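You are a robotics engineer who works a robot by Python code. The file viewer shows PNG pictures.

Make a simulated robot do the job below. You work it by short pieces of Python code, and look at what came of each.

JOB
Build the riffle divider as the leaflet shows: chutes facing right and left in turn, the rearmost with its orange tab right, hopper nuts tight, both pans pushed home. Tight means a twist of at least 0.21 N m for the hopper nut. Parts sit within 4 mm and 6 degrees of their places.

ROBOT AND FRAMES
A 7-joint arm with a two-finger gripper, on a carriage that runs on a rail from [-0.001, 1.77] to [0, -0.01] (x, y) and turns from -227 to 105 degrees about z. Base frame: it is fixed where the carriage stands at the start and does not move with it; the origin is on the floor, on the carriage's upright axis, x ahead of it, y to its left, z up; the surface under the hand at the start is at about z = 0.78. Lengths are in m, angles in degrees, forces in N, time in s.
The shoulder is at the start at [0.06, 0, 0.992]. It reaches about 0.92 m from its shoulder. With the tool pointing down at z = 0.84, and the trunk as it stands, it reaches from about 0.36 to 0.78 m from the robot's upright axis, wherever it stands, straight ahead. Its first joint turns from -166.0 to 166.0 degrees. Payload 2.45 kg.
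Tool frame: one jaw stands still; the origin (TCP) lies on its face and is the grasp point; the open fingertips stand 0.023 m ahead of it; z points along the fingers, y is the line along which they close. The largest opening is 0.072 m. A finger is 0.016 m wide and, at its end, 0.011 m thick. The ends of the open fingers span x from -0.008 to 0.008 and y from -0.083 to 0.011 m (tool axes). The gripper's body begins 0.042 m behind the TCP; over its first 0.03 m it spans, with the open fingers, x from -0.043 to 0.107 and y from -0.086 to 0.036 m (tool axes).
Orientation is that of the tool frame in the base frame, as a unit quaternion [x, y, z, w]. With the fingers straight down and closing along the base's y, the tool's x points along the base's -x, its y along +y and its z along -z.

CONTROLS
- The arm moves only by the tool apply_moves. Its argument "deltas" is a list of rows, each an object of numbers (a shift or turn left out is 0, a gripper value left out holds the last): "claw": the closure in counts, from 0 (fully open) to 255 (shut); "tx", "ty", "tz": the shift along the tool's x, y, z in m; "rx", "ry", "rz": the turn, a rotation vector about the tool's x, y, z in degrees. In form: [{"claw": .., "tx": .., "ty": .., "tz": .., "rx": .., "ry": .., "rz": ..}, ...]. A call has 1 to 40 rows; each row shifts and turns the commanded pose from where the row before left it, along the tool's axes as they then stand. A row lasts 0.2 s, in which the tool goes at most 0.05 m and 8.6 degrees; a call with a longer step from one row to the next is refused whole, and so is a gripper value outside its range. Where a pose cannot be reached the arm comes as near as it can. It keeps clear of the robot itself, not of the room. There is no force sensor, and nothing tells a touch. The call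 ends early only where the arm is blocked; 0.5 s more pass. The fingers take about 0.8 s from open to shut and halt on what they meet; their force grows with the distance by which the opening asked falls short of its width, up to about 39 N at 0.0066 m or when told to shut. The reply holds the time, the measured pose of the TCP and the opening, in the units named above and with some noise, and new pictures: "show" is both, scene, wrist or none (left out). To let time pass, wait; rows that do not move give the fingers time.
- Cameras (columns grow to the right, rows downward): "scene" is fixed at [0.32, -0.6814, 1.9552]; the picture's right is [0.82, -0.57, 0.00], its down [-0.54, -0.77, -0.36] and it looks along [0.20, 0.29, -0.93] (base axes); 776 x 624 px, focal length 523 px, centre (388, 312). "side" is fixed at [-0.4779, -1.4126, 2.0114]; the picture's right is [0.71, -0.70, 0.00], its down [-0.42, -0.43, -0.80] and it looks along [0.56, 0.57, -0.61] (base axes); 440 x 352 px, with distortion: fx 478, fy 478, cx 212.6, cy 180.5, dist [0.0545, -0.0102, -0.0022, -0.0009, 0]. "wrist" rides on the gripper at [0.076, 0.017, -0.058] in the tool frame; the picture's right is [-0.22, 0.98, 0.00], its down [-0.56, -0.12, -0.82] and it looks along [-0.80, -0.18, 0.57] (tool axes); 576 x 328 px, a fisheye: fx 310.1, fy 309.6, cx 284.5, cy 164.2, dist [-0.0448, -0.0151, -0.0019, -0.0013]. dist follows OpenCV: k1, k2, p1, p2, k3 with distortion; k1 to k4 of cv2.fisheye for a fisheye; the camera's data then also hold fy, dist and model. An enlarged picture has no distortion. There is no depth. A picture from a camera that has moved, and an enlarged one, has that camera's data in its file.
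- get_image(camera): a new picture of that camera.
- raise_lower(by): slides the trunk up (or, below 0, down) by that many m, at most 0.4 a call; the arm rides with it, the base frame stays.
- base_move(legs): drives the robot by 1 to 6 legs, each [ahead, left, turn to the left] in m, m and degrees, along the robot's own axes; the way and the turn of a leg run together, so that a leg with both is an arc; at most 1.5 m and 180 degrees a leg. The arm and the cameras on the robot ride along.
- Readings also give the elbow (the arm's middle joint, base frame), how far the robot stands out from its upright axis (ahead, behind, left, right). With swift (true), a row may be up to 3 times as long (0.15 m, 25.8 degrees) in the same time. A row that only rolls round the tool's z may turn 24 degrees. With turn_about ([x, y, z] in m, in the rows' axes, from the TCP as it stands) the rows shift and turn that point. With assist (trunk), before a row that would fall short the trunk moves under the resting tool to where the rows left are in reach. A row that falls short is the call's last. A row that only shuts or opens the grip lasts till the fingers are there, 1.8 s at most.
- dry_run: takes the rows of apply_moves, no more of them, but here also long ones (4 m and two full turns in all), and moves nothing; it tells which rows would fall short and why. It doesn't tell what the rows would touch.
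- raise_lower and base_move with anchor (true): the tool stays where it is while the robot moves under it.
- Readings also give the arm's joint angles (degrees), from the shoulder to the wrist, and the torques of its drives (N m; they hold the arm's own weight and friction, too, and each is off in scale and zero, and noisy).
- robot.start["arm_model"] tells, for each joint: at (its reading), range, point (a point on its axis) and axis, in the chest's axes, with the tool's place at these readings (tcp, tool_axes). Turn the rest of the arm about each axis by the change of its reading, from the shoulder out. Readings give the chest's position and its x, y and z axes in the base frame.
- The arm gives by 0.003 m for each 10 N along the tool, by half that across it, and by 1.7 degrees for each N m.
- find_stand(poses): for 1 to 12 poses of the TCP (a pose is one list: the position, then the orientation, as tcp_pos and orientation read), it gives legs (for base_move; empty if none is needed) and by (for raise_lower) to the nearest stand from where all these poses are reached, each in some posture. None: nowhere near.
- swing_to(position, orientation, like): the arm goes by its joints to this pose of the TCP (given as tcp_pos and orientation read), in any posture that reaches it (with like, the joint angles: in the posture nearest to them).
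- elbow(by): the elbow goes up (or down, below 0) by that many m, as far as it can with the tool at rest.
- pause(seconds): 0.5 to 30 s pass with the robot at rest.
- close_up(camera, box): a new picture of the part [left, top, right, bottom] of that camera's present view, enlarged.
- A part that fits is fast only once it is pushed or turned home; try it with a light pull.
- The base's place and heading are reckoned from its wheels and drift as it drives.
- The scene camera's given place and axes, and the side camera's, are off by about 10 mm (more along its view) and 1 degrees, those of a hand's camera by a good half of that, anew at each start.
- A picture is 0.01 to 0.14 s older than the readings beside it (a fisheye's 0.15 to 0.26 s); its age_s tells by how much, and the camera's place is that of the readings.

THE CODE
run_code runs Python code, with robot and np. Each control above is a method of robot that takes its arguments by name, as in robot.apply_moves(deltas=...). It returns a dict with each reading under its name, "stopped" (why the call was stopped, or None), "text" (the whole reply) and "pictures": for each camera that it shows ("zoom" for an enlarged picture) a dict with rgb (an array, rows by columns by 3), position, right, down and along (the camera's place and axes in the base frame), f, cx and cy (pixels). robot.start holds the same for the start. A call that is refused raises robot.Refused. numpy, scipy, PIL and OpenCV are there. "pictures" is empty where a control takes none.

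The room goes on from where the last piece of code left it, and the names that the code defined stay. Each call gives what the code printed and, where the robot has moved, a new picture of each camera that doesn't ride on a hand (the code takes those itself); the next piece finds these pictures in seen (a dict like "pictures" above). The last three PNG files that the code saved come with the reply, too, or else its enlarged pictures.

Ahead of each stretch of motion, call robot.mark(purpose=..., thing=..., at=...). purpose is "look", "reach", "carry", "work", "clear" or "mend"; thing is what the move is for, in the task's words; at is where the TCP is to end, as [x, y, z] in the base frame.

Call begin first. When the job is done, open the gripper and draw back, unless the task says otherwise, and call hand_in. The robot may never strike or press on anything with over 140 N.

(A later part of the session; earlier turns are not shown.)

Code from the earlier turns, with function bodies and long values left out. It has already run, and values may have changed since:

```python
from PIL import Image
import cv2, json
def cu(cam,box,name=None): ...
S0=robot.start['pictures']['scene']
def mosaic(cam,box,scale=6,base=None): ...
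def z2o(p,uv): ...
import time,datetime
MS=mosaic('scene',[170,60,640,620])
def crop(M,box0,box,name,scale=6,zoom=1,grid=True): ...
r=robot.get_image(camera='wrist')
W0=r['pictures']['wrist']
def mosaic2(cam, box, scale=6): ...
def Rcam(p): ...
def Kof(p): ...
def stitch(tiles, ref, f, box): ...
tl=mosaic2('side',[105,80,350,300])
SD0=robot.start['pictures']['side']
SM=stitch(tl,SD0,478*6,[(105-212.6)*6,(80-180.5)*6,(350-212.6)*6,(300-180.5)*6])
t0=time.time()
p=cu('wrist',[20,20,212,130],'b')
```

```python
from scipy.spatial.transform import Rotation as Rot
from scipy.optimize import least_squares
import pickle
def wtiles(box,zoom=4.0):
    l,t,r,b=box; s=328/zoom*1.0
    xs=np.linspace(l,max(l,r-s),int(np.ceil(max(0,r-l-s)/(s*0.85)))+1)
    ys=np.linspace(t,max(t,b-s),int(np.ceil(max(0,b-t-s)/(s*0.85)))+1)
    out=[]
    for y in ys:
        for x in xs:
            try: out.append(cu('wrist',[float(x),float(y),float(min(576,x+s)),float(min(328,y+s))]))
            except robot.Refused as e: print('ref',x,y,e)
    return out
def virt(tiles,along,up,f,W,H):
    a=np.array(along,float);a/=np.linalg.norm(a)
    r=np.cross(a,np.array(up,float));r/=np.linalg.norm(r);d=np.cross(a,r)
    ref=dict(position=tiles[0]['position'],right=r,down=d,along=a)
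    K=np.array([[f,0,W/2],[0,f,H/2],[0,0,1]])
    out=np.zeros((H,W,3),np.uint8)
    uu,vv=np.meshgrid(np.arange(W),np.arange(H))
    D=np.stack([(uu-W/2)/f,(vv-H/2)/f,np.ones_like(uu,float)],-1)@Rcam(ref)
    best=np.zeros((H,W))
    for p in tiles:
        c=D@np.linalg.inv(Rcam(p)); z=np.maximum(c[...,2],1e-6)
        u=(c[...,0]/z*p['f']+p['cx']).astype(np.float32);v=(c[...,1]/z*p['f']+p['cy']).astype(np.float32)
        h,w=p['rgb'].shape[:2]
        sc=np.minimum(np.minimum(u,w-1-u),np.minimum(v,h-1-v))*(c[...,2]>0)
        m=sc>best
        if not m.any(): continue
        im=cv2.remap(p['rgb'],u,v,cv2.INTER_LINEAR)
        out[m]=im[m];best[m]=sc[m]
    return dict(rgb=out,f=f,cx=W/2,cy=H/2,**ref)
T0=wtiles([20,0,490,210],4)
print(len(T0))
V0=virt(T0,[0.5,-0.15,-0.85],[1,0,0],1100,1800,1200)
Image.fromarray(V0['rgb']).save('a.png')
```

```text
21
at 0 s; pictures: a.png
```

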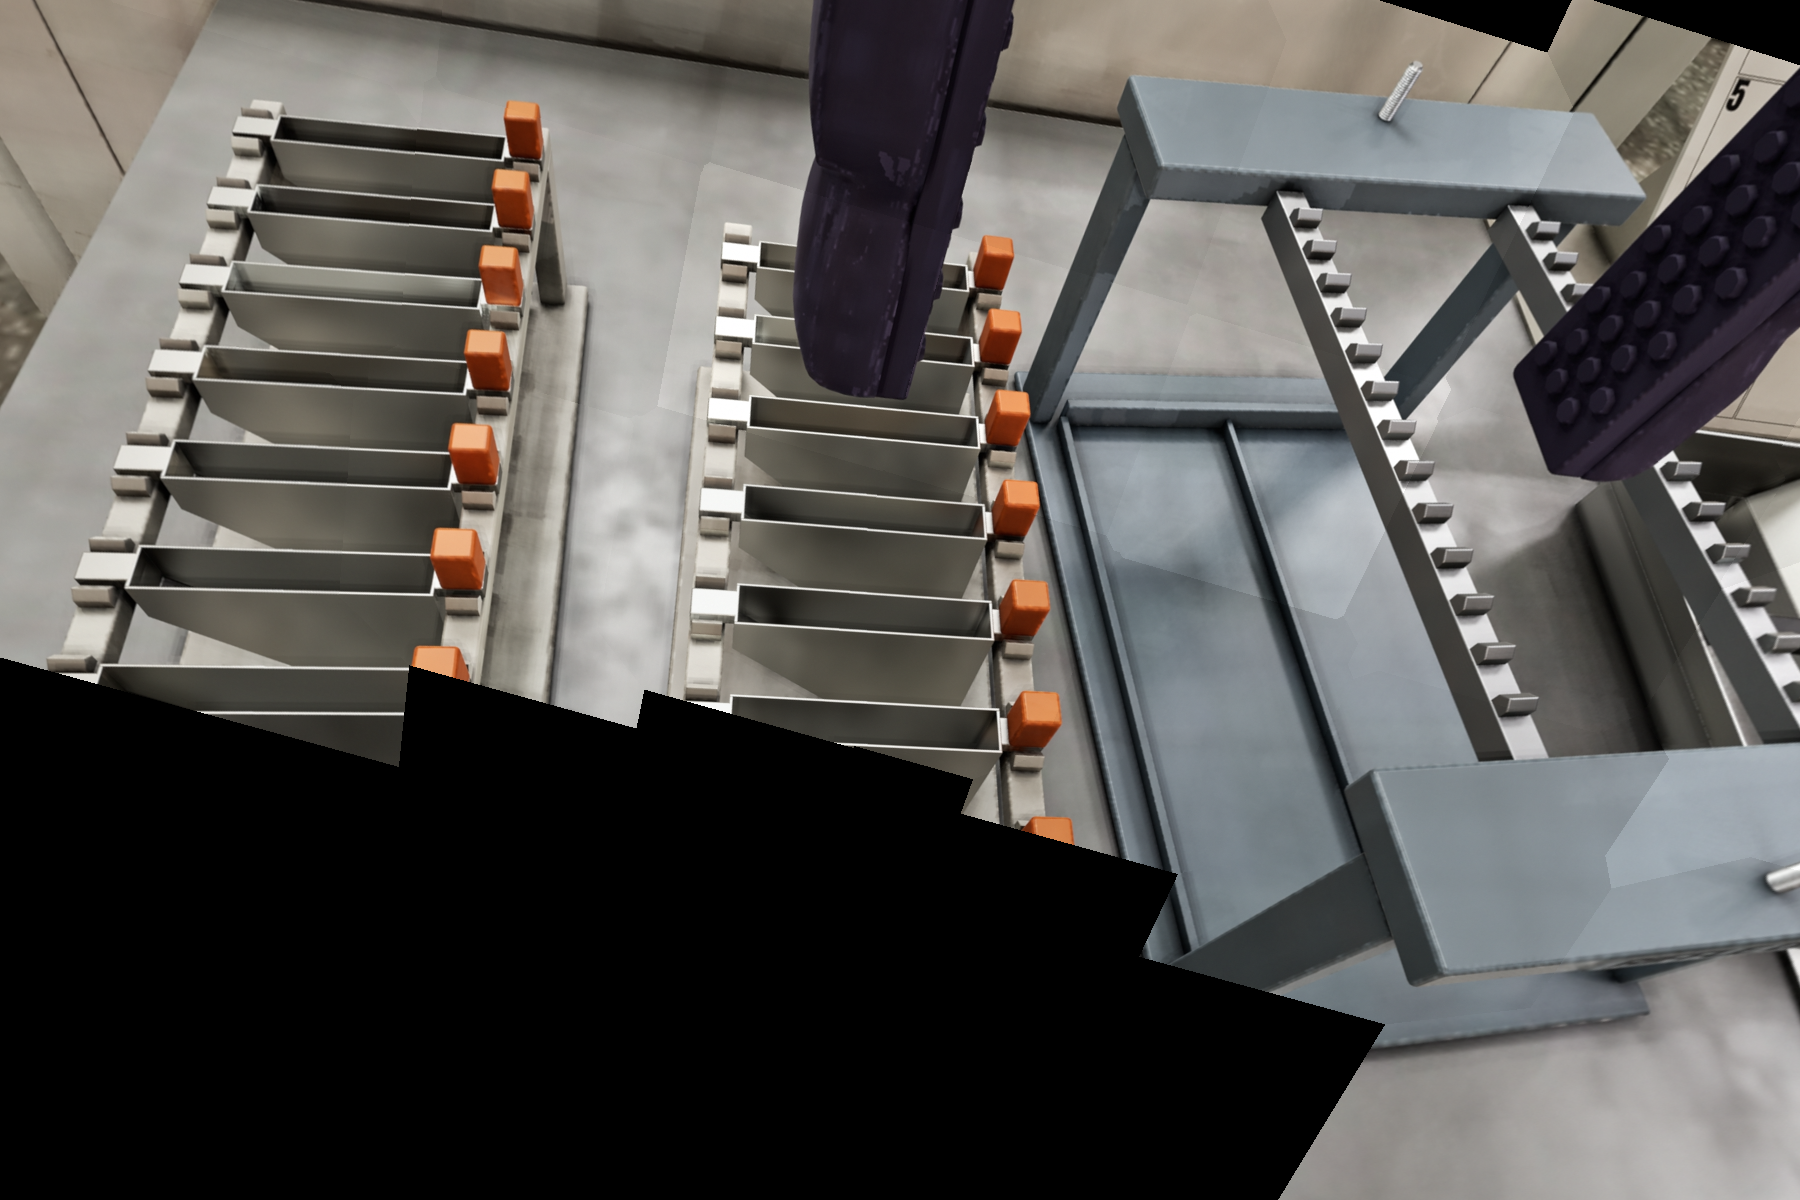

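```python
r=robot.get_image(camera='wrist'); print({k:v for k,v in r.items() if k not in('pictures',)})
P=np.array([t['position'] for t in T0]);print(P.mean(0),P.std(0))
A=np.array([t['along'] for t in T0]);print(A.mean(0),A.std(0))
SC=dict(rgb=MS,position=S0['position'],right=S0['right'],down=S0['down'],along=S0['along'],f=3138.,cx=(388-170)*6.,cy=(312-60)*6.)
def ray(c,uv):
    d=np.array([(uv[0]-c['cx'])/c['f'],(uv[1]-c['cy'])/c['f'],1])@Rcam(c); return np.array(c['position'],float),d/np.linalg.norm(d)
def proj(c,X):
    q=(np.atleast_2d(X)-c['position'])@np.linalg.inv(Rcam(c)); o=np.stack([q[:,0]/q[:,2]*c['f']+c['cx'],q[:,1]/q[:,2]*c['f']+c['cy']],-1)
    return o if np.ndim(X)>1 else o[0]
def tri(rs):
    A=np.zeros((3,3));b=np.zeros(3)
    for o,d in rs:
        M=np.eye(3)-np.outer(d,d);A+=M;b+=M@o
    X=np.linalg.solve(A,b); return X,[np.linalg.norm(np.cross(X-o,d)) for o,d in rs]
def onz(c,uv,z):
    o,d=ray(c,uv); return o+d*(z-o[2])/d[2]
ob={}
def add(cam,off,**k):
    for n,uv in k.items(): ob.setdefault(n,{})[cam]=np.array(uv,float)+off
add('sc',(660,690),RLb=(798,56),RLi=(695,134),RRb=(1212,432),RRi=(1107,524),FLi=(191,523),FLo=(77,613),FRi=(601,959),FRo=(483,1056),SRt=(979,226),SRb=(974,261),SFt=(297,776),SFb=(303,804),BFL=(150,802),BFR=(508,1187),BRR=(1141,637),N1=(32,767))
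add('sd',(0,0),RLb=(650,289),RLi=(604,316),RRb=(901,392),RRi=(857,426),FLi=(369,471),FLo=(311,508),FRi=(626,594),FRo=(574,637),SRt=(760,316),SRb=(760,346),SFt=(450,526),SFb=(451,558),BFL=(329,719),BFR=(574,853),BRR=(887,600),N1=(256,706),N2=(105,585))
add('w0',(0,0),RLb=(1131,76),RLi=(1160,166),RRb=(1593,114),RRi=(1644,195),FLi=(1374,771),FLo=(1444,975),SRt=(1417,65),SRb=(1386,117),SFb=(1773,882),BFR=(1648,1012))
add('sc',(390,210),A0=(369,929),A1=(462,872),A2=(553,814),A3=(643,758),A4=(733,702),A5=(820,648),A6=(907,595),B0=(216,538),B1=(303,483),B2=(388,428),B3=(472,375),B4=(554,321),B5=(635,269),B6=(715,217),N2=(91,906))
add('sd',(0,0),A0=(296,494),A1=(343,470),A2=(390,446),A3=(435,422),A4=(479,399),A5=(522,377),A6=(564,354),B0=(180,366),B1=(224,344),B2=(267,322),B3=(308,300),B4=(349,279),B5=(390,257),B6=(429,238))
add('w0',(0,0),A1=(1038,708),A2=(1029,595),A3=(1020,494),A4=(1012,403),A5=(1004,321),A6=(997,247),B1=(455,544),B2=(471,437),B3=(486,343),B4=(498,257),B5=(511,180),B6=(522,110))
add('sc',(1200,1440),HFL=(75,408),HFR=(316,752),HRR=(853,377),HRL=(603,61),HhF=(103,671),HeFL=(43,652),HeFR=(101,738))
add('sd',(0,0),HFL=(643,776),HFR=(817,894),HRR=(1079,718),HRL=(907,616),HhF=(681,943),HeFL=(642,939),HeFR=(686,970))
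cams={'sc':SC,'sd':SM,'w0':V0}
for n,o in ob.items():
    if len(o)>1:
        X,e=tri([ray(cams[c],uv) for c,uv in o.items()]); print(n,X.round(4),(np.array(e)*1000).round(1))
```

```text
{'stopped': None, 'text': 'taken', 'taken': ''}
[ 0.3631 -0.0055  1.2125] [1.11022302e-16 1.73472348e-18 2.22044605e-16]
[ 0.7997 -0.179  -0.5731] [2.22044605e-16 5.55111512e-17 0.00000000e+00]
RLb [ 0.7664 -0.1474  0.9488] [3.  5.9 6.4]
RLi [ 0.7146 -0.1533  0.9492] [3.2 4.5 5.1]
RRb [ 0.7925 -0.3642  0.9507] [3.2 6.5 5.9]
RRi [ 0.7405 -0.371   0.9501] [3.5 6.2 6.6]
FLi [ 0.473  -0.1847  0.9487] [4.  4.1 3.4]
FLo [ 0.4198 -0.1914  0.9485] [3.5 3.6 2.4]
FRi [ 0.4995 -0.3982  0.9446] [0.8 0.8]
FRo [ 0.4486 -0.4039  0.9422] [1.9 1.9]
SRt [ 0.7652 -0.2573  0.9747] [2.5 5.6 5.8]
SRb [ 0.7654 -0.258   0.9507] [2.7 5.7 5.7]
SFt [ 0.4485 -0.2928  0.968 ] [1.5 1.5]
SFb [ 0.4464 -0.2979  0.9516] [2.8 4.  3.7]
BFL [ 0.4193 -0.1892  0.7679] [1.5 1.5]
BFR [ 0.4457 -0.4081  0.775 ] [2.8 3.8 2.9]
BRR [ 0.7974 -0.3595  0.76  ] [1.3 1.3]
N1 [ 0.3873 -0.1519  0.7758] [1.1 1.1]
N2 [0.3945 0.0315 0.7767] [1.7 1.7]
A0 [ 0.4696 -0.1052  0.8879] [1.7 1.7]
A1 [ 0.5116 -0.1074  0.8913] [2.7 2.9 3.4]
A2 [ 0.554  -0.1068  0.8917] [3.2 3.6 3.9]
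A3 [ 0.596  -0.106   0.8921] [3.2 4.  4.4]
A4 [ 0.6384 -0.1052  0.8922] [3.1 4.6 4.8]
A5 [ 0.6804 -0.1042  0.8921] [3.3 5.1 5.4]
A6 [ 0.7224 -0.1035  0.8924] [3.  5.  5.4]
B0 [0.511  0.0796 0.8882] [2. 2.]
B1 [0.5559 0.0845 0.887 ] [3.5 2.6 4.4]
B2 [0.598  0.0869 0.8878] [3.7 3.5 5.4]
B3 [0.6391 0.0889 0.8891] [3.3 4.  5.9]
B4 [0.681  0.0917 0.8896] [3.3 4.9 6.5]
B5 [0.7223 0.0933 0.8912] [3.5 5.1 6.4]
B6 [0.7641 0.0959 0.8911] [3.4 6.1 7. ]
HFL [ 0.4803 -0.4325  0.8295] [0.9 0.9]
HFR [ 0.4783 -0.5843  0.8308] [0.4 0.4]
HRR [ 0.7238 -0.5875  0.827 ] [0.7 0.7]
HRL [ 0.7267 -0.4357  0.8254] [1.6 1.6]
HhF [ 0.4397 -0.5079  0.7637] [0.7 0.7]
HeFL [ 0.425  -0.4888  0.7639] [0.4 0.4]
HeFR [ 0.4244 -0.528   0.765 ] [0.3 0.3]
at 0 s; pictures: none, as the robot has not moved
```

```python
def fixtiles(T):
    return T
TF=wtiles([70,70,360,270],4)
VF=virt(TF,[0.72,-0.3,-0.65],[1,0,0],1300,1600,1100)
Image.fromarray(VF['rgb']).save('a.png')
crop(MS,[170,60],[230,140,290,215],'b',zoom=2.5)
Image.fromarray(cv2.resize(SM['rgb'][0:260,0:300],None,fx=4,fy=4,interpolation=cv2.INTER_CUBIC)).save('c.png')
for pos in ([0.765,-0.258,0.975],[0.755,-0.258,0.975],[0.75,-0.258,0.975],[0.72,-0.32,0.97]):
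    print(pos,robot.find_stand(poses=[pos+[0,1,0,0]])['text'])
```

```text
[0.765, -0.258, 0.975] legs: None
by: None
[0.755, -0.258, 0.975] legs: None
by: None
[0.75, -0.258, 0.975] legs: None
by: None
[0.72, -0.32, 0.97] legs: None
by: None
at 0 s; pictures: scene, side, a.png, b.png, c.png
```

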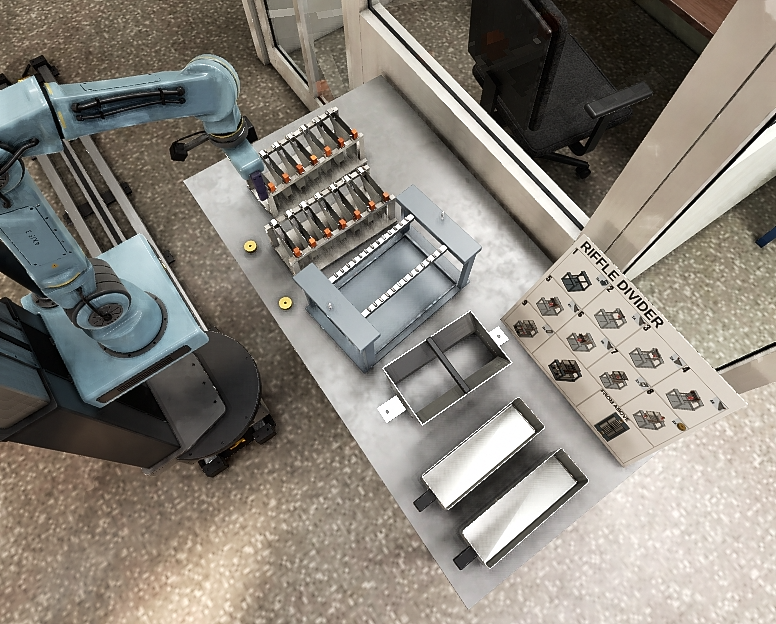

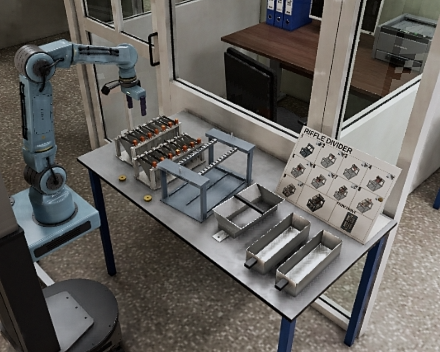

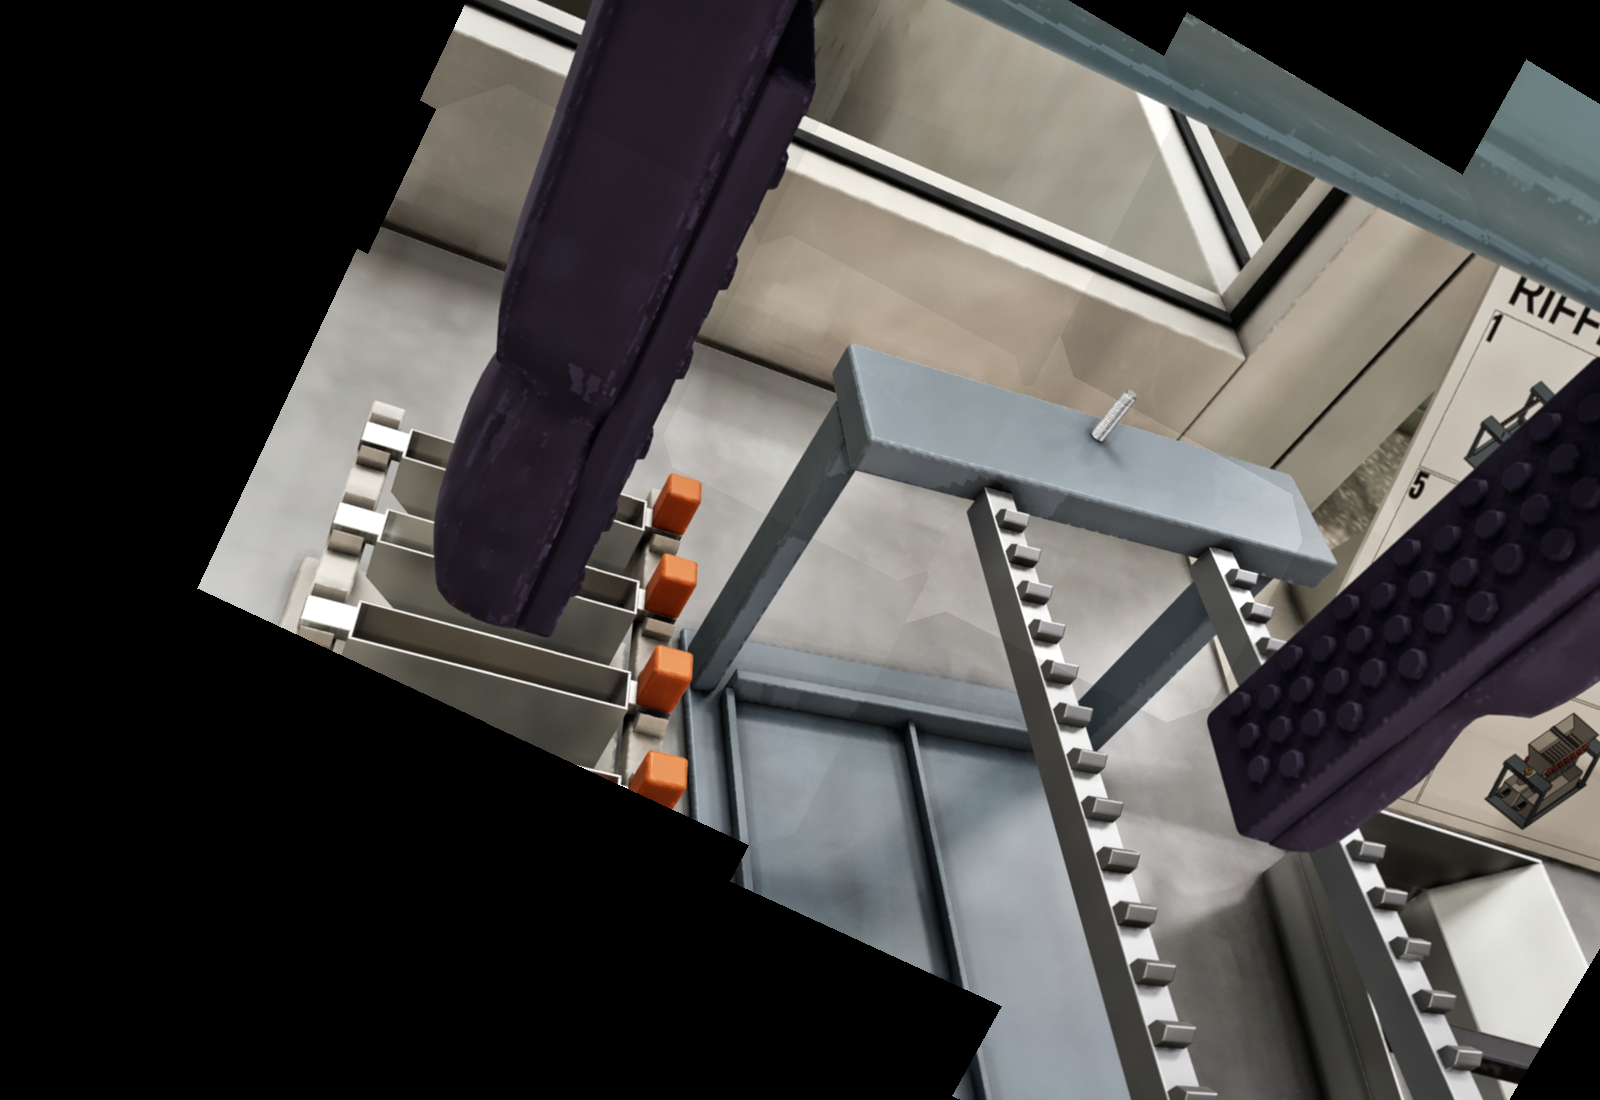

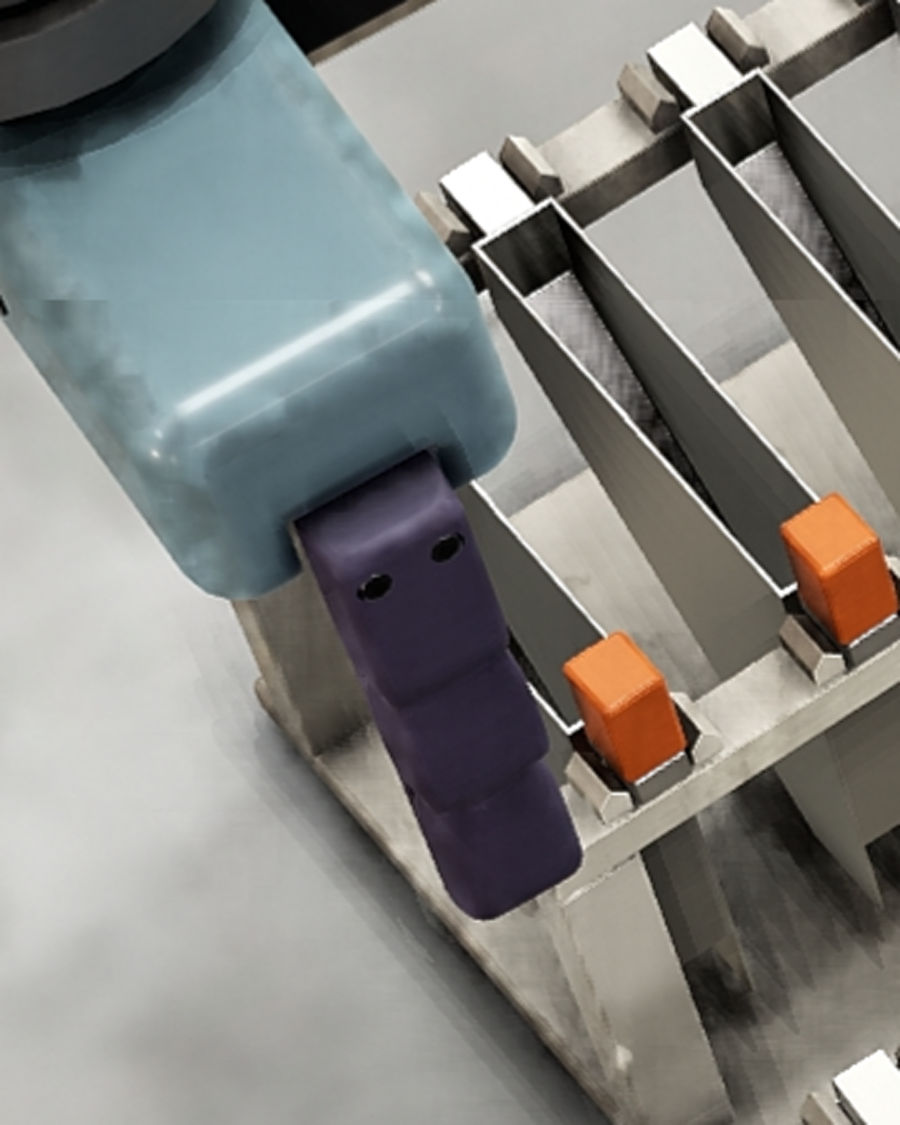

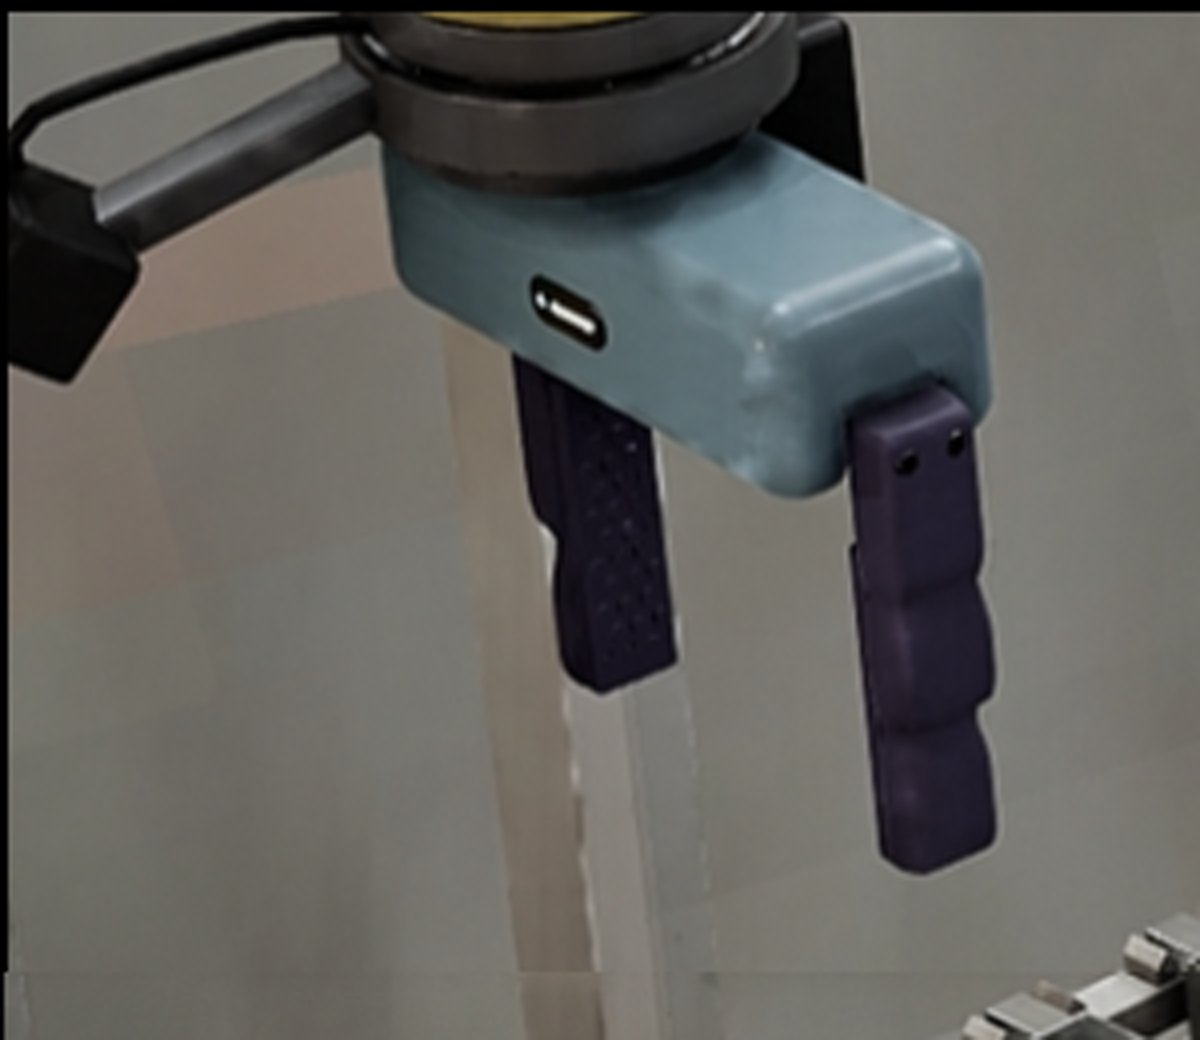

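```python
AM=robot.start['arm_model']
def fk(q,full=False):
    T=np.eye(4); Ts=[]
    for i in range(7):
        a=np.array(AM['axis'][i]);a=a/np.linalg.norm(a);p=np.array(AM['point'][i])
        R=Rot.from_rotvec(a*np.radians(q[i]-AM['at'][i])).as_matrix()
        Ti=np.eye(4);Ti[:3,:3]=R;Ti[:3,3]=p-R@p
        T=T@Ti;Ts.append(T.copy())
    T0=np.eye(4);T0[:3,:3]=np.array(AM['tool_axes']).T;T0[:3,3]=AM['tcp']
    return (T@T0,Ts) if full else T@T0
np.set_printoptions(precision=4,suppress=True,linewidth=160)
print(fk([0,0,0,0,0,0,0]))
T,Ts=fk([0]*7,True)
for i in range(7):
    print(i+1,(Ts[i]@np.r_[AM['point'][i],1])[:3],Ts[i][:3,:3]@AM['axis'][i])
for q4 in (2,6,10,12,14,20):
    T,Ts=fk([0,0,0,q4,0,0,0],True); w=(Ts[5]@np.r_[AM['point'][5],1])[:3]; print(q4,np.linalg.norm(w-[0.06,0,0]))
R0=Rot.from_quat([0,1,0,0]).as_matrix()
def Ry(yaw): return Rot.from_euler('z',yaw,degrees=True).as_matrix()@R0
def row(p0,Ra,p1,Rb):
    t=Ra.T@(np.array(p1)-p0); rv=Rot.from_matrix(Ra.T@Rb).as_rotvec(degrees=True)
    return dict(tx=float(t[0]),ty=float(t[1]),tz=float(t[2]),rx=float(rv[0]),ry=float(rv[1]),rz=float(rv[2]))
p0=np.array([0.4386,-0.0217,1.1535])
for pos in ([0.765,-0.258,0.975],[0.72,-0.32,0.97],[0.70,-0.21,0.97],[0.764,0.096,0.9],[0.72,-0.104,0.9],[0.60,-0.51,0.84]):
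    print(pos,robot.dry_run(deltas=[row(p0,R0,pos,R0)])['text'],'\n')
```

```text
[[ 1.      0.0001  0.0001  0.06  ]
 [-0.0001  1.      0.0001  0.    ]
 [-0.0001 -0.0001  1.      0.9115]
 [ 0.      0.      0.      1.    ]]
1 [ 0.06    0.     -0.1684] [ 0.  0. -1.]
2 [ 0.06  0.   -0.  ] [-0.  1. -0.]
3 [0.06   0.     0.1218] [0. 0. 1.]
4 [0.0983 0.     0.4059] [ 0.0001  1.     -0.    ]
5 [ 0.0601 -0.      0.5095] [-0.      0.0001  1.    ]
6 [0.06   0.     0.7299] [0.     0.866  0.5001]
7 [0.06   0.     0.7999] [0.0001 0.0001 1.    ]
2 0.731175238941247
6 0.7329715215897248
10 0.7338858168923766
12 0.7340118147348089
14 0.7339169697318979
20 0.7323080258999364
[0.765, -0.258, 0.975] would fall short: row 1 (row 1: the arm is stretched; short by 0.046 m and 0.0 degrees; no clear posture reaches the last pose from here; it does with the tool turned by [0.0, -30.0, 0.0] degrees about the base axes; with assist the robot looks for a place from which the rows are in reach) 

[0.72, -0.32, 0.97] would fall short: row 1 (row 1: the arm is stretched; short by 0.023 m and 0.0 degrees; no clear posture reaches the last pose from here; it does with the tool turned by [0.0, -30.0, 0.0] degrees about the base axes; with assist the robot looks for a place from which the rows are in reach) 

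[0.7, -0.21, 0.97] every row is in reach 

[0.764, 0.096, 0.9] every row is in reach 

[0.72, -0.104, 0.9] every row is in reach 

[0.6, -0.51, 0.84] would fall short: row 1 (row 1: the arm is stretched; short by 0.012 m and 0.0 degrees; no clear posture reaches the last pose from here; it does with the tool turned by [0.0, -30.0, 0.0] degrees about the base axes; with assist the robot looks for a place from which the rows are in reach)
at 0 s; pictures: scene, side
```

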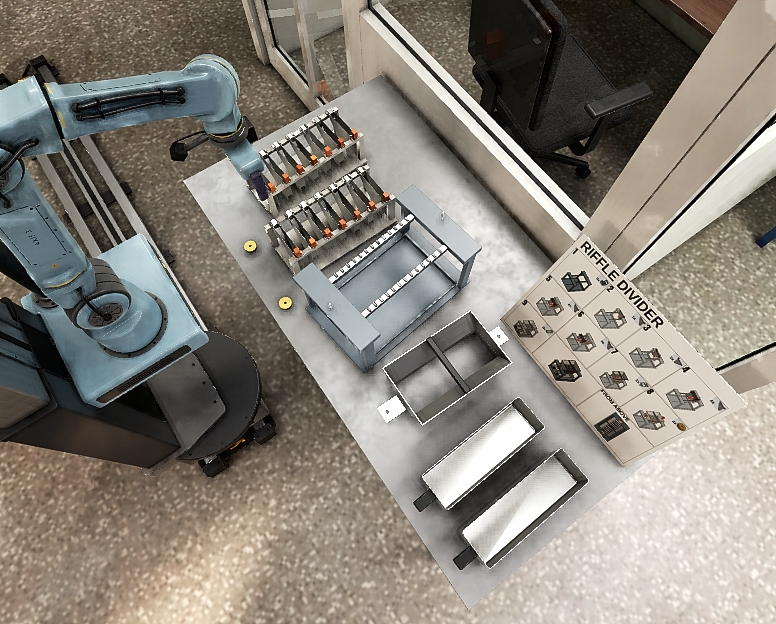

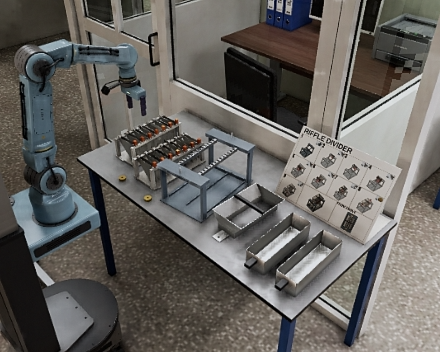

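```python
# views: name -> dict(cam=pinhole dict, kind='sc'|'sd'|'w', p=tcp, R=tool rot, ep=epoch)
views={'sc':dict(cam=SC,kind='sc'),'sd':dict(cam=SM,kind='sd'),'w0':dict(cam=V0,kind='w',p=p0,R=R0,ep=0),'wf':dict(cam=VF,kind='w',p=p0,R=R0,ep=0)}
def corr(v,cal):
    c=dict(v['cam']); k=v['kind']; d=cal[k]
    if k=='w':
        Rt=v['R']; dR=Rt@Rot.from_rotvec(d[3:]).as_matrix()@Rt.T; dp=Rt@d[:3]
    else: dR=Rot.from_rotvec(d[3:]).as_matrix(); dp=d[:3]
    c['position']=np.array(c['position'])+dp
    for a in('right','down','along'): c[a]=dR@np.array(c[a])
    return c
known=[('wf',(555,637),[0.008,0,0.023],0.0007),('wf',(1207,718),[-0.008,-0.0718,0.023],0.0007),('wf',(1238,833),[0.008,-0.0718,0.023],0.0007),
 ('sd',(601/4,692/4),[0.008,0,0.023],0.001),('sd',(676/4,658/4),[-0.008,0,0.023],0.001),('sd',(958/4,860/4),[0,-0.081,0.0225],0.0015),('sc',(360+535/2.5,480+893/2.5),[0,-0.082,0.022],0.0015)]
names=[n for n,o in ob.items() if len(o)>1]
X0=np.array([tri([ray(cams[c],uv) for c,uv in ob[n].items()])[0] for n in names])
planes=[['RLb','RLi','RRb','RRi','FLi','FLo','FRi','FRo','SRb','SFb'],['A%d'%i for i in range(7)]+['B%d'%i for i in range(7)],['BFL','BFR','BRR'],['HFL','HFR','HRR','HRL'],['N1','N2'],['SRt','SFt']]
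def perp(c,uv,X):
    o,d=ray(c,uv); e=(X-o)-d*((X-o)@d); return [e@c['right'],e@c['down']]
def res(x):
    cal={'sc':x[0:6],'sd':x[6:12],'w':x[12:18]}; X=dict(zip(names,x[18:].reshape(-1,3)))
    C={k:corr(v,cal) for k,v in views.items()}; r=[]
    for n in names:
        for c,uv in ob[n].items(): r+=list(np.array(perp(C[c],uv,X[n]))/(0.0008 if c=='sd' else 0.0005))
    for c,uv,pt,s in known: r+=list(np.array(perp(C[c],uv,p0+R0@pt))/s)
    for pl in planes:
        z=np.array([X[n][2] for n in pl]); r+=list((z-z.mean())/0.0003)
    r+=list(x[0:3]/0.01)+list(x[3:6]/0.012)+list(x[6:9]/0.01)+list(x[9:12]/0.012)+list(x[12:15]/0.004)+list(x[15:18]/0.007)
    return np.array(r)
s=least_squares(res,np.r_[np.zeros(18),X0.ravel()],loss='soft_l1',x_scale=0.001)
x=s.x;cal={'sc':x[0:6],'sd':x[6:12],'w':x[12:18]};PT=dict(zip(names,x[18:].reshape(-1,3)))
print(s.cost,len(s.fun));
for k,v in cal.items(): print(k,v[:3]*1000,np.degrees(v[3:]))
cov=np.linalg.inv(s.jac.T@s.jac);sd=np.sqrt(np.diag(cov))
for i,n in enumerate(names): print(n,PT[n],(sd[18+3*i:21+3*i]*1000).round(1))
```

```text
27.70691297983419 263
sc [-1.9618  2.7416  5.2426] [0.1859 0.1367 0.0077]
sd [ 3.5561  8.2012 -1.9646] [ 0.2215 -0.2891  0.2815]
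w [ 5.6457 -0.0769 -2.0283] [-0.0065 -0.1693  0.0128]
RLb [ 0.7562 -0.1436  0.9628] [2.3 1.6 1.4]
RLi [ 0.7047 -0.1494  0.9628] [2.  1.5 1.4]
RRb [ 0.7835 -0.3578  0.9629] [2.7 2.2 1.4]
RRi [ 0.7317 -0.3642  0.9628] [2.6 2.2 1.4]
FLi [ 0.4663 -0.179   0.9628] [1.1 1.  1.4]
FLo [ 0.4144 -0.1855  0.9628] [1.  1.1 1.4]
FRi [ 0.4923 -0.3949  0.9629] [1.7 2.  1.4]
FRo [ 0.4413 -0.4008  0.9628] [1.7 2.  1.4]
SRt [ 0.7561 -0.2521  0.987 ] [2.4 1.8 1.4]
SRb [ 0.7564 -0.2527  0.963 ] [2.4 1.8 1.4]
SFt [ 0.4416 -0.2907  0.987 ] [1.3 1.5 1.4]
SFb [ 0.4411 -0.291   0.9629] [1.3 1.5 1.4]
BFL [ 0.4126 -0.1876  0.7893] [1.3 1.5 2.4]
BFR [ 0.4408 -0.4006  0.7892] [1.9 2.1 2.4]
BRR [ 0.7821 -0.3585  0.7892] [3.  2.3 2.4]
N1 [ 0.3809 -0.1514  0.7982] [1.2 1.4 2.5]
N2 [0.3879 0.0309 0.7982] [1.3 1.7 2.5]
A0 [ 0.4621 -0.105   0.9084] [1.  1.  1.6]
A1 [ 0.5036 -0.1043  0.9083] [1.1 0.9 1.6]
A2 [ 0.5452 -0.1036  0.9084] [1.2 1.  1.6]
A3 [ 0.5868 -0.1029  0.9084] [1.4 1.1 1.6]
A4 [ 0.6287 -0.1022  0.9084] [1.6 1.2 1.6]
A5 [ 0.6701 -0.1013  0.9083] [1.8 1.3 1.6]
A6 [ 0.7118 -0.1006  0.9083] [2.  1.5 1.6]
B0 [0.5031 0.0786 0.9084] [1.3 1.5 1.6]
B1 [0.5446 0.0808 0.9084] [1.3 1.5 1.6]
B2 [0.5862 0.0838 0.9084] [1.5 1.6 1.6]
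B3 [0.6274 0.0864 0.9084] [1.7 1.7 1.6]
B4 [0.669  0.0897 0.9084] [1.9 1.8 1.6]
B5 [0.7105 0.0923 0.9084] [2.1 2.  1.6]
B6 [0.7518 0.0951 0.9084] [2.4 2.1 1.6]
HFL [ 0.4725 -0.4293  0.8524] [1.9 2.2 2.2]
HFR [ 0.4711 -0.5789  0.8524] [2.4 3.  2.2]
HRR [ 0.7112 -0.5823  0.8524] [3.1 3.1 2.2]
HRL [ 0.7132 -0.4332  0.8524] [2.7 2.4 2.2]
HhF [ 0.4327 -0.5035  0.787 ] [2.2 2.7 2.8]
HeFL [ 0.4183 -0.4847  0.787 ] [2.1 2.6 2.8]
HeFR [ 0.4178 -0.5234  0.7882] [2.2 2.8 2.8]
at 0 s; pictures: none, as the robot has not moved
```

```python
LOG=[]
def st(r,show=True):
    global last
    last=r; LOG.append({k:v for k,v in r.items() if k not in('pictures',)})
    if show:
        R=Rot.from_quat(r['orientation']).as_matrix(); e=Rot.from_matrix(R@R0.T).as_euler('xyz',degrees=True)
        print('t',r['time'],'p',r['tcp_pos'],'rpy',e.round(2),'w',r['grip_width'],'stop',r['stopped'],'\n  q',r['joint angles'],'tau',r['joint torques'],'chest',r['chest position'])
    return r
robot.mark(purpose='reach',thing='first chute',at=[0.587,-0.097,0.92])
r=st(robot.base_move(legs=[[0,-0.01,-20]]));print(r['text'])
r=st(robot.raise_lower(by=0.115));print(r['text'])
```

```text
t 1.6 p [0.4037, -0.1827, 1.1532] rpy [ -0.11  -0.02 -20.39] w 0.0718 stop None 
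  q [-4.4, 2.9, -8.1, 104.5, -24.6, 86.2, -29.0] tau [-0.5, -11.49, 0.32, -5.89, -0.2, -0.02, -0.06] chest [0.0003, -0.0078, 0.9924]
time: 1.6
tcp_pos: [0.4037, -0.1827, 1.1532]
orientation: [0.177, 0.984, -0.001, 0.0]
grip_width: 0.0718
joint angles: [-4.4, 2.9, -8.1, 104.5, -24.6, 86.2, -29.0]
joint torques: [-0.5, -11.49, 0.32, -5.89, -0.2, -0.02, -0.06]
elbow: [0.1114, -0.0504, 1.397]
trunk travel left (down, up): [-0.475, 0.115]
robot x, y, heading: [-0.0018, -0.0089, -20.5]
stands out: [0.5, 0.813, 1.904, 0.242]
chest position: [0.0003, -0.0078, 0.9924]
chest axes: [[0.9365, -0.3507, -0.0002], [0.3507, 0.9365, -0.0001], [0.0002, 0.0, 1.0]]
t 3.6 p [0.4023, -0.1839, 1.2669] rpy [  0.     0.   -20.62] w 0.0718 stop None 
  q [-3.4, 2.9, -7.1, 104.5, -24.8, 86.3, -28.9] tau [-0.62, -12.02, 0.16, -6.01, -0.18, 0.09, -0.17] chest [0.0005, -0.0081, 1.1076]
time: 3.6
tcp_pos: [0.4023, -0.1839, 1.2669]
orientation: [0.179, 0.984, 0.0, 0.0]
grip_width: 0.0718
joint angles: [-3.4, 2.9, -7.1, 104.5, -24.8, 86.3, -28.9]
joint torques: [-0.62, -12.02, 0.16, -6.01, -0.18, 0.09, -0.17]
elbow: [0.1133, -0.0517, 1.5103]
trunk travel left (down, up): [-0.59, 0.0]
robot x, y, heading: [-0.0018, -0.0089, -20.6]
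stands out: [0.499, 0.813, 1.903, 0.242]
chest position: [0.0005, -0.0081, 1.1076]
chest axes: [[0.9364, -0.351, 0.0], [0.351, 0.9364, 0.0], [0.0, 0.0, 1.0]]
at 4 s; pictures: scene, side
```

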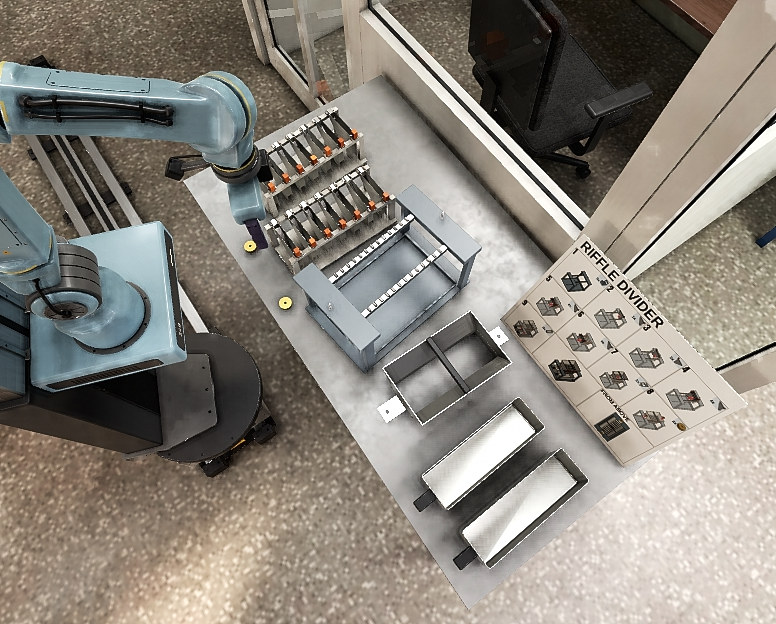

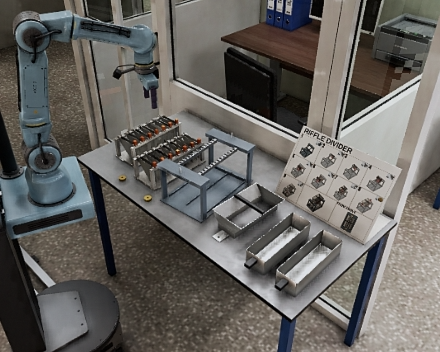

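```python
MOUNT_R=R0.T@Rcam(W0).T   # camera axes in tool
U,_,Vt=np.linalg.svd(MOUNT_R);MOUNT_R=U@Vt
MOUNT_P=R0.T@(W0['position']-np.array([0.4388,-0.0222,1.1537]))
def toolpose(c):
    U,_,Vt=np.linalg.svd(Rcam(c).T); R=U@Vt@MOUNT_R.T
    return np.array(c['position'])-R@MOUNT_P,R
def rpy(R): return Rot.from_matrix(R@R0.T).as_euler('xyz',degrees=True)
T1=wtiles([60,0,490,200],4)
p1,R1=toolpose(T1[0]);print(MOUNT_P,p1,rpy(R1))
V1=virt(T1,[0.55,-0.2,-0.8],[1,0,0],1400,1900,1300)
Image.fromarray(V1['rgb']).save('a.png')
```

```text
[ 0.0757  0.0167 -0.0588] [ 0.403  -0.1826  1.2677] [  0.0316  -0.0532 -20.5295]
at 4 s; pictures: a.png
```

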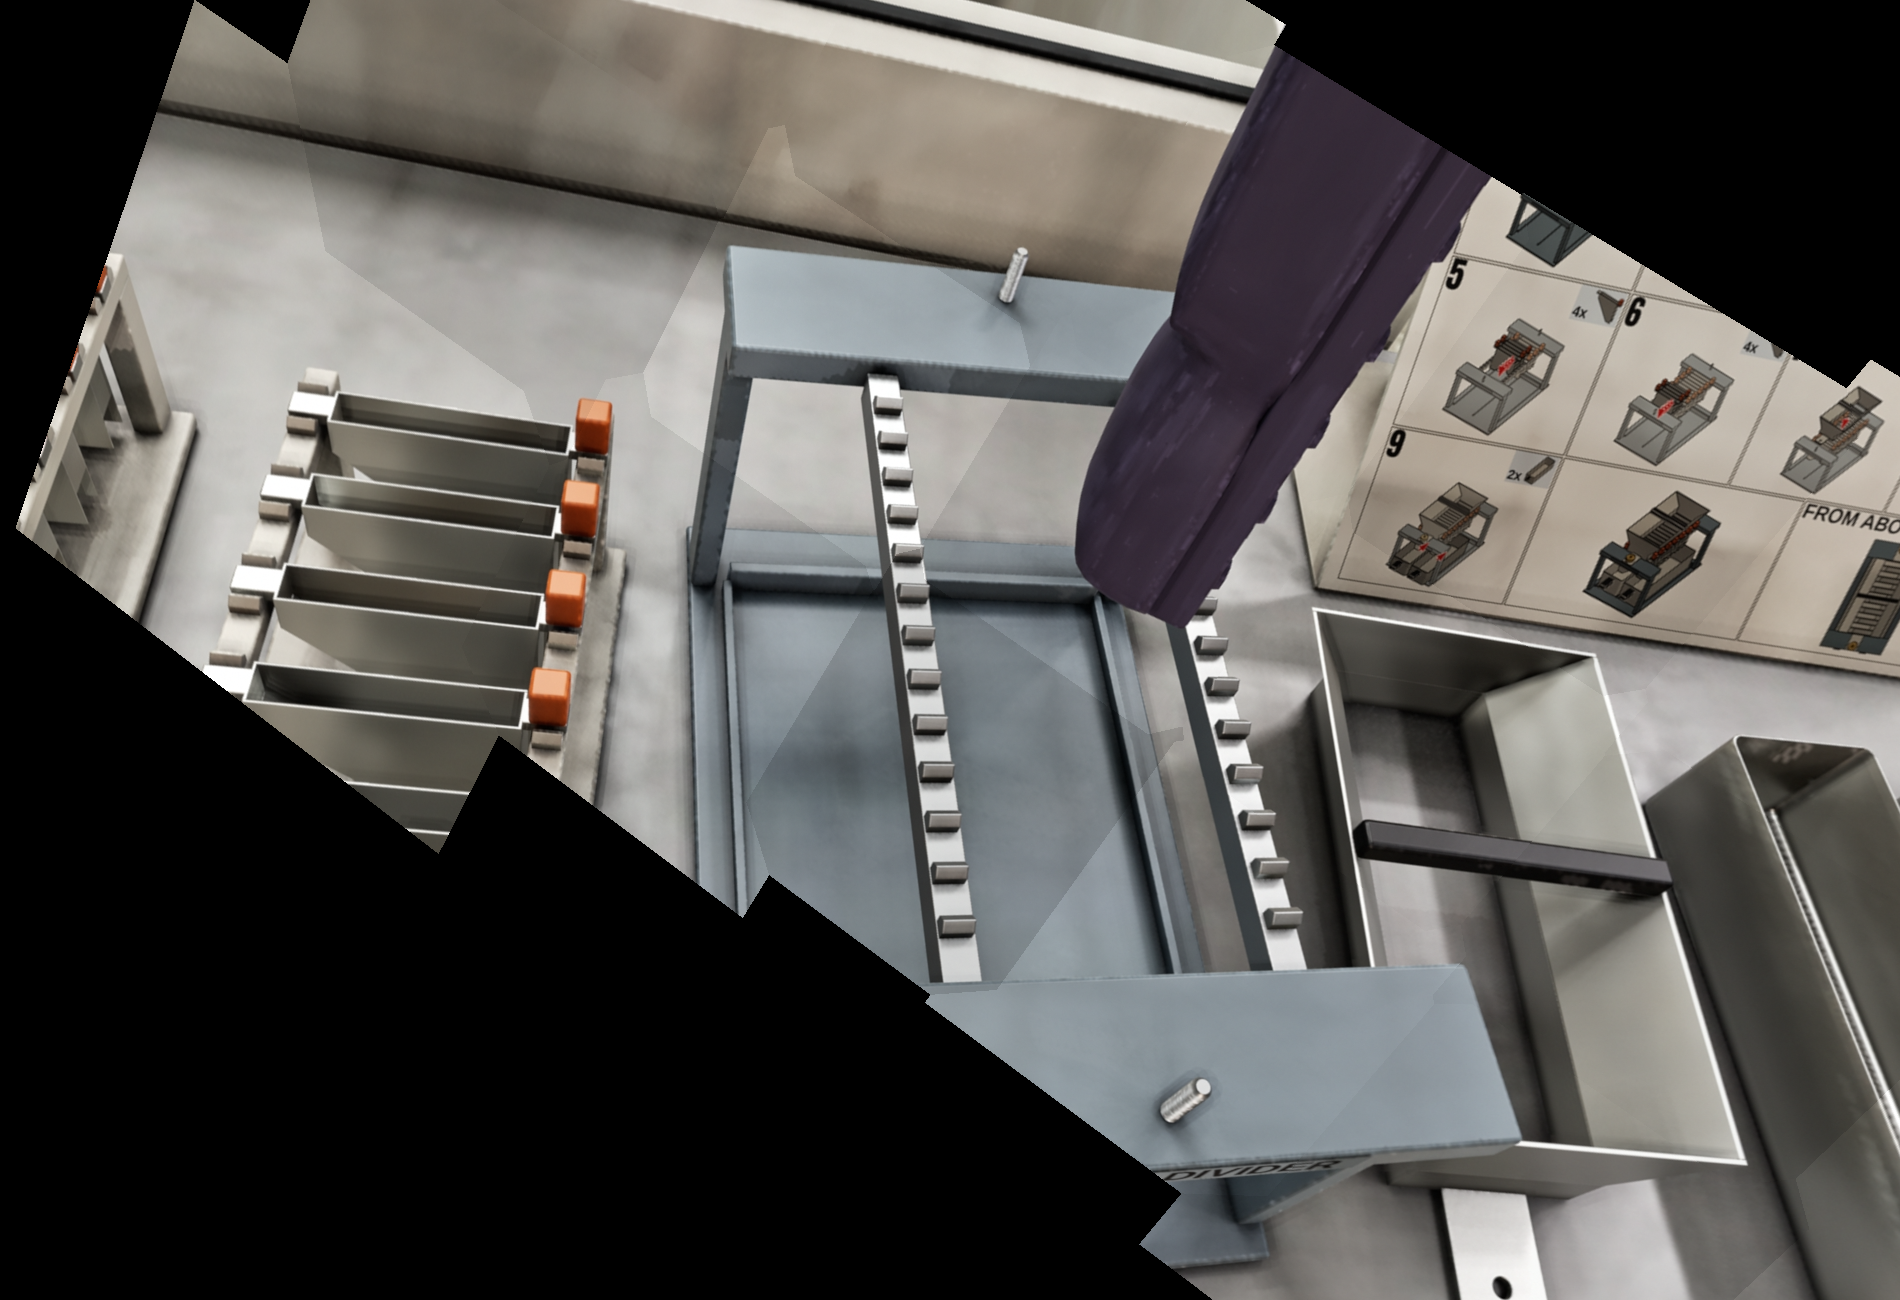

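```python
p0=np.array([0.4388,-0.0222,1.1537])
views['w0']['p']=p0;views['wf']['p']=p0
views['w1']=dict(cam=V1,kind='w',p=p1,R=R1,ep=1)
add('w1',(0,0),RLb=(730,246),RLi=(735,347),SRt=(1021,252),SRb=(1007,298),SFt=(1202,1086),SFb=(1169,1113),FRi=(1465,965),FRo=(1520,1140),BFR=(1268,1256),
 A6=(594,411),A5=(581,493),A4=(566,584),A3=(550,684),HRL=(1313,609),HRR=(1595,656),HFR=(1745,1162),HhF=(1502,1287),TFL=(957,923),TRL=(888,401),TFR=(1284,914),
 cRL=(258,662),cRR=(525,689),cFR=(522,724),cFL=(245,701))
add('sc',(660,690),TFL=(336,599),TRL=(759,262),TFR=(535,805),TRR=(959,451))
add('sd',(0,0),TFL=(451,488),TRL=(648,358),TFR=(577,548),TRR=(771,410))
add('w0',(0,0),TFL=(1519,697),TRL=(1309,212),TRR=(1546,225),cRL=(745,486),cRR=(984,505),cFR=(986,538),cFL=(742,519))
add('sc',(390,210),cFL=(494,623),cRL=(526,607))
planes+= [['TFL','TRL','TFR','TRR'],['cRL','cRR','cFR','cFL']]
def corr(v,cal):
    c=dict(v['cam']); k=v['kind']; d=cal[k]
    if k=='w':
        Rt=v['R']; dR=Rt@Rot.from_rotvec(d[3:]).as_matrix()@Rt.T; dp=Rt@d[:3]
    else: dR=Rot.from_rotvec(d[3:]).as_matrix(); dp=d[:3]
    pos=np.array(c['position'])+dp
    e=cal.get('ep%s'%v.get('ep'))
    if e is not None:
        E=Rot.from_euler('z',e[2]).as_matrix(); pos=E@pos+[e[0],e[1],0]; dR=E@dR
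    c['position']=pos
    for a in('right','down','along'): c[a]=dR@np.array(c[a])
    return c
def ep0pt(cal,X):
    e=cal['ep0']; return Rot.from_euler('z',e[2]).as_matrix()@X+[e[0],e[1],0]
def runBA():
    global cal,PT
    names=[n for n,o in ob.items() if len(o)>1]
    X0=np.array([tri([ray(views[c]['cam'],uv) for c,uv in ob[n].items()])[0] for n in names])
    def un(x): return {'sc':x[0:6],'sd':x[6:12],'w':x[12:18],'ep0':x[18:21]},dict(zip(names,x[21:].reshape(-1,3)))
    def res(x):
        cal,X=un(x)
        C={k:corr(v,cal) for k,v in views.items()}; r=[]
        for n in names:
            for c,uv in ob[n].items(): r+=list(np.array(perp(C[c],uv,X[n]))/(0.0008 if c=='sd' else 0.0005))
        for c,uv,pt,s in known: r+=list(np.array(perp(C[c],uv,ep0pt(cal,p0+R0@pt)))/s)
        for pl in planes:
            z=np.array([X[n][2] for n in pl]); r+=list((z-z.mean())/0.0003)
        r+=list(x[0:3]/0.01)+list(x[3:6]/0.012)+list(x[6:9]/0.01)+list(x[9:12]/0.012)+list(x[12:15]/0.004)+list(x[15:18]/0.007)+list(x[18:21]/[0.001,0.001,0.006])
        return np.array(r)
    s=least_squares(res,np.r_[np.zeros(21),X0.ravel()],loss='soft_l1',x_scale=0.001)
    cal,PT=un(s.x); print(s.cost,len(s.fun))
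    for k,v in cal.items(): print(k,v[:3]*1000,np.degrees(v[3:]))
    sd=np.sqrt(np.diag(np.linalg.inv(s.jac.T@s.jac)))
    for i,n in enumerate(names): print(n,PT[n],(sd[21+3*i:24+3*i]*1000).round(1))
runBA()
# detail crops
Vd=virt(T0,PT['A3']+[0,0.05,-0.02]-T0[0]['position'],[1,0,0],3200,1300,800)
Image.fromarray(Vd['rgb']).save('a.png')
Image.fromarray(cv2.resize(SM['rgb'][320:680,40:420],None,fx=3,fy=3,interpolation=cv2.INTER_CUBIC)).save('b.png')
```

```text
39.675228916895946 356
sc [-2.1375  0.0623  4.5537] [0.2612 0.0735 0.0586]
sd [ 5.0715  4.6053 -3.8763] [ 0.2912 -0.3101  0.3474]
w [ 5.7075 -0.6141 -2.7299] [-0.1084 -0.1461 -0.0385]
ep0 [ 0.2157 -1.0822  0.2664] []
RLb [ 0.757  -0.1442  0.9627] [1.9 1.8 1.2]
RLi [ 0.7052 -0.1502  0.9626] [1.7 1.6 1.2]
RRb [ 0.7842 -0.3586  0.9628] [2.1 1.8 1.2]
RRi [ 0.7324 -0.3651  0.9626] [2.  1.7 1.2]
FLi [ 0.4667 -0.1802  0.9628] [1.  1.  1.2]
FLo [ 0.4148 -0.1868  0.9627] [1.  1.  1.2]
FRi [ 0.4935 -0.3958  0.9628] [1.3 1.  1.2]
FRo [ 0.4417 -0.402   0.9627] [1.2 0.9 1.2]
SRt [ 0.7568 -0.2527  0.9869] [1.9 1.7 1.2]
SRb [ 0.7572 -0.2535  0.9629] [1.9 1.7 1.2]
SFt [ 0.4421 -0.2922  0.987 ] [0.9 0.8 1.2]
SFb [ 0.4417 -0.2924  0.9629] [1.  0.8 1.2]
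BFL [ 0.4133 -0.1886  0.7891] [1.2 1.3 2. ]
BFR [ 0.4413 -0.4016  0.7891] [1.4 1.1 2. ]
BRR [ 0.783  -0.3592  0.7891] [2.4 1.9 2. ]
N1 [ 0.3815 -0.1524  0.798 ] [1.2 1.4 2.2]
N2 [0.3884 0.0301 0.798 ] [1.4 2.  2.2]
A0 [ 0.4626 -0.106   0.9083] [1.1 1.3 1.3]
A1 [ 0.504  -0.1053  0.9083] [1.1 1.3 1.3]
A2 [ 0.5457 -0.1046  0.9083] [1.3 1.3 1.3]
A3 [ 0.5872 -0.1039  0.9083] [1.4 1.4 1.3]
A4 [ 0.6291 -0.1031  0.9083] [1.5 1.5 1.3]
A5 [ 0.6708 -0.1022  0.9083] [1.7 1.6 1.3]
A6 [ 0.7124 -0.1013  0.9083] [1.8 1.8 1.3]
B0 [0.5035 0.0779 0.9084] [1.5 2.  1.3]
B1 [0.5451 0.0803 0.9083] [1.6 2.  1.3]
B2 [0.5867 0.0833 0.9083] [1.7 2.1 1.3]
B3 [0.628  0.086  0.9083] [1.9 2.2 1.3]
B4 [0.6696 0.0893 0.9083] [2.  2.3 1.3]
B5 [0.7111 0.0919 0.9084] [2.2 2.4 1.3]
B6 [0.7525 0.0948 0.9084] [2.3 2.5 1.3]
HFL [ 0.4734 -0.4303  0.8518] [1.4 1.1 1.9]
HFR [ 0.4721 -0.58    0.8519] [1.8 1.4 1.9]
HRR [ 0.7121 -0.5832  0.8519] [2.4 1.9 1.9]
HRL [ 0.7143 -0.4337  0.8517] [2.1 1.6 1.9]
HhF [ 0.4339 -0.5046  0.7866] [1.6 1.2 2.2]
HeFL [ 0.4193 -0.4857  0.7865] [1.6 1.3 2.5]
HeFR [ 0.4188 -0.5245  0.7876] [1.7 1.4 2.5]
TFL [ 0.4929 -0.2329  0.9611] [1.  0.9 1.2]
TRL [ 0.6932 -0.2078  0.9611] [1.6 1.5 1.2]
TFR [ 0.5062 -0.3372  0.9611] [1.1 0.9 1.2]
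cRL [ 0.5922 -0.0076  0.8895] [1.6 1.8 1.6]
cRR [ 0.5947 -0.0951  0.8896] [1.5 1.5 1.6]
cFR [ 0.5805 -0.0959  0.8895] [1.5 1.5 1.6]
cFL [ 0.5774 -0.0073  0.8895] [1.5 1.7 1.5]
TRR [ 0.7067 -0.3119  0.9611] [1.7 1.5 1.2]
at 4 s; pictures: a.png, b.png
```

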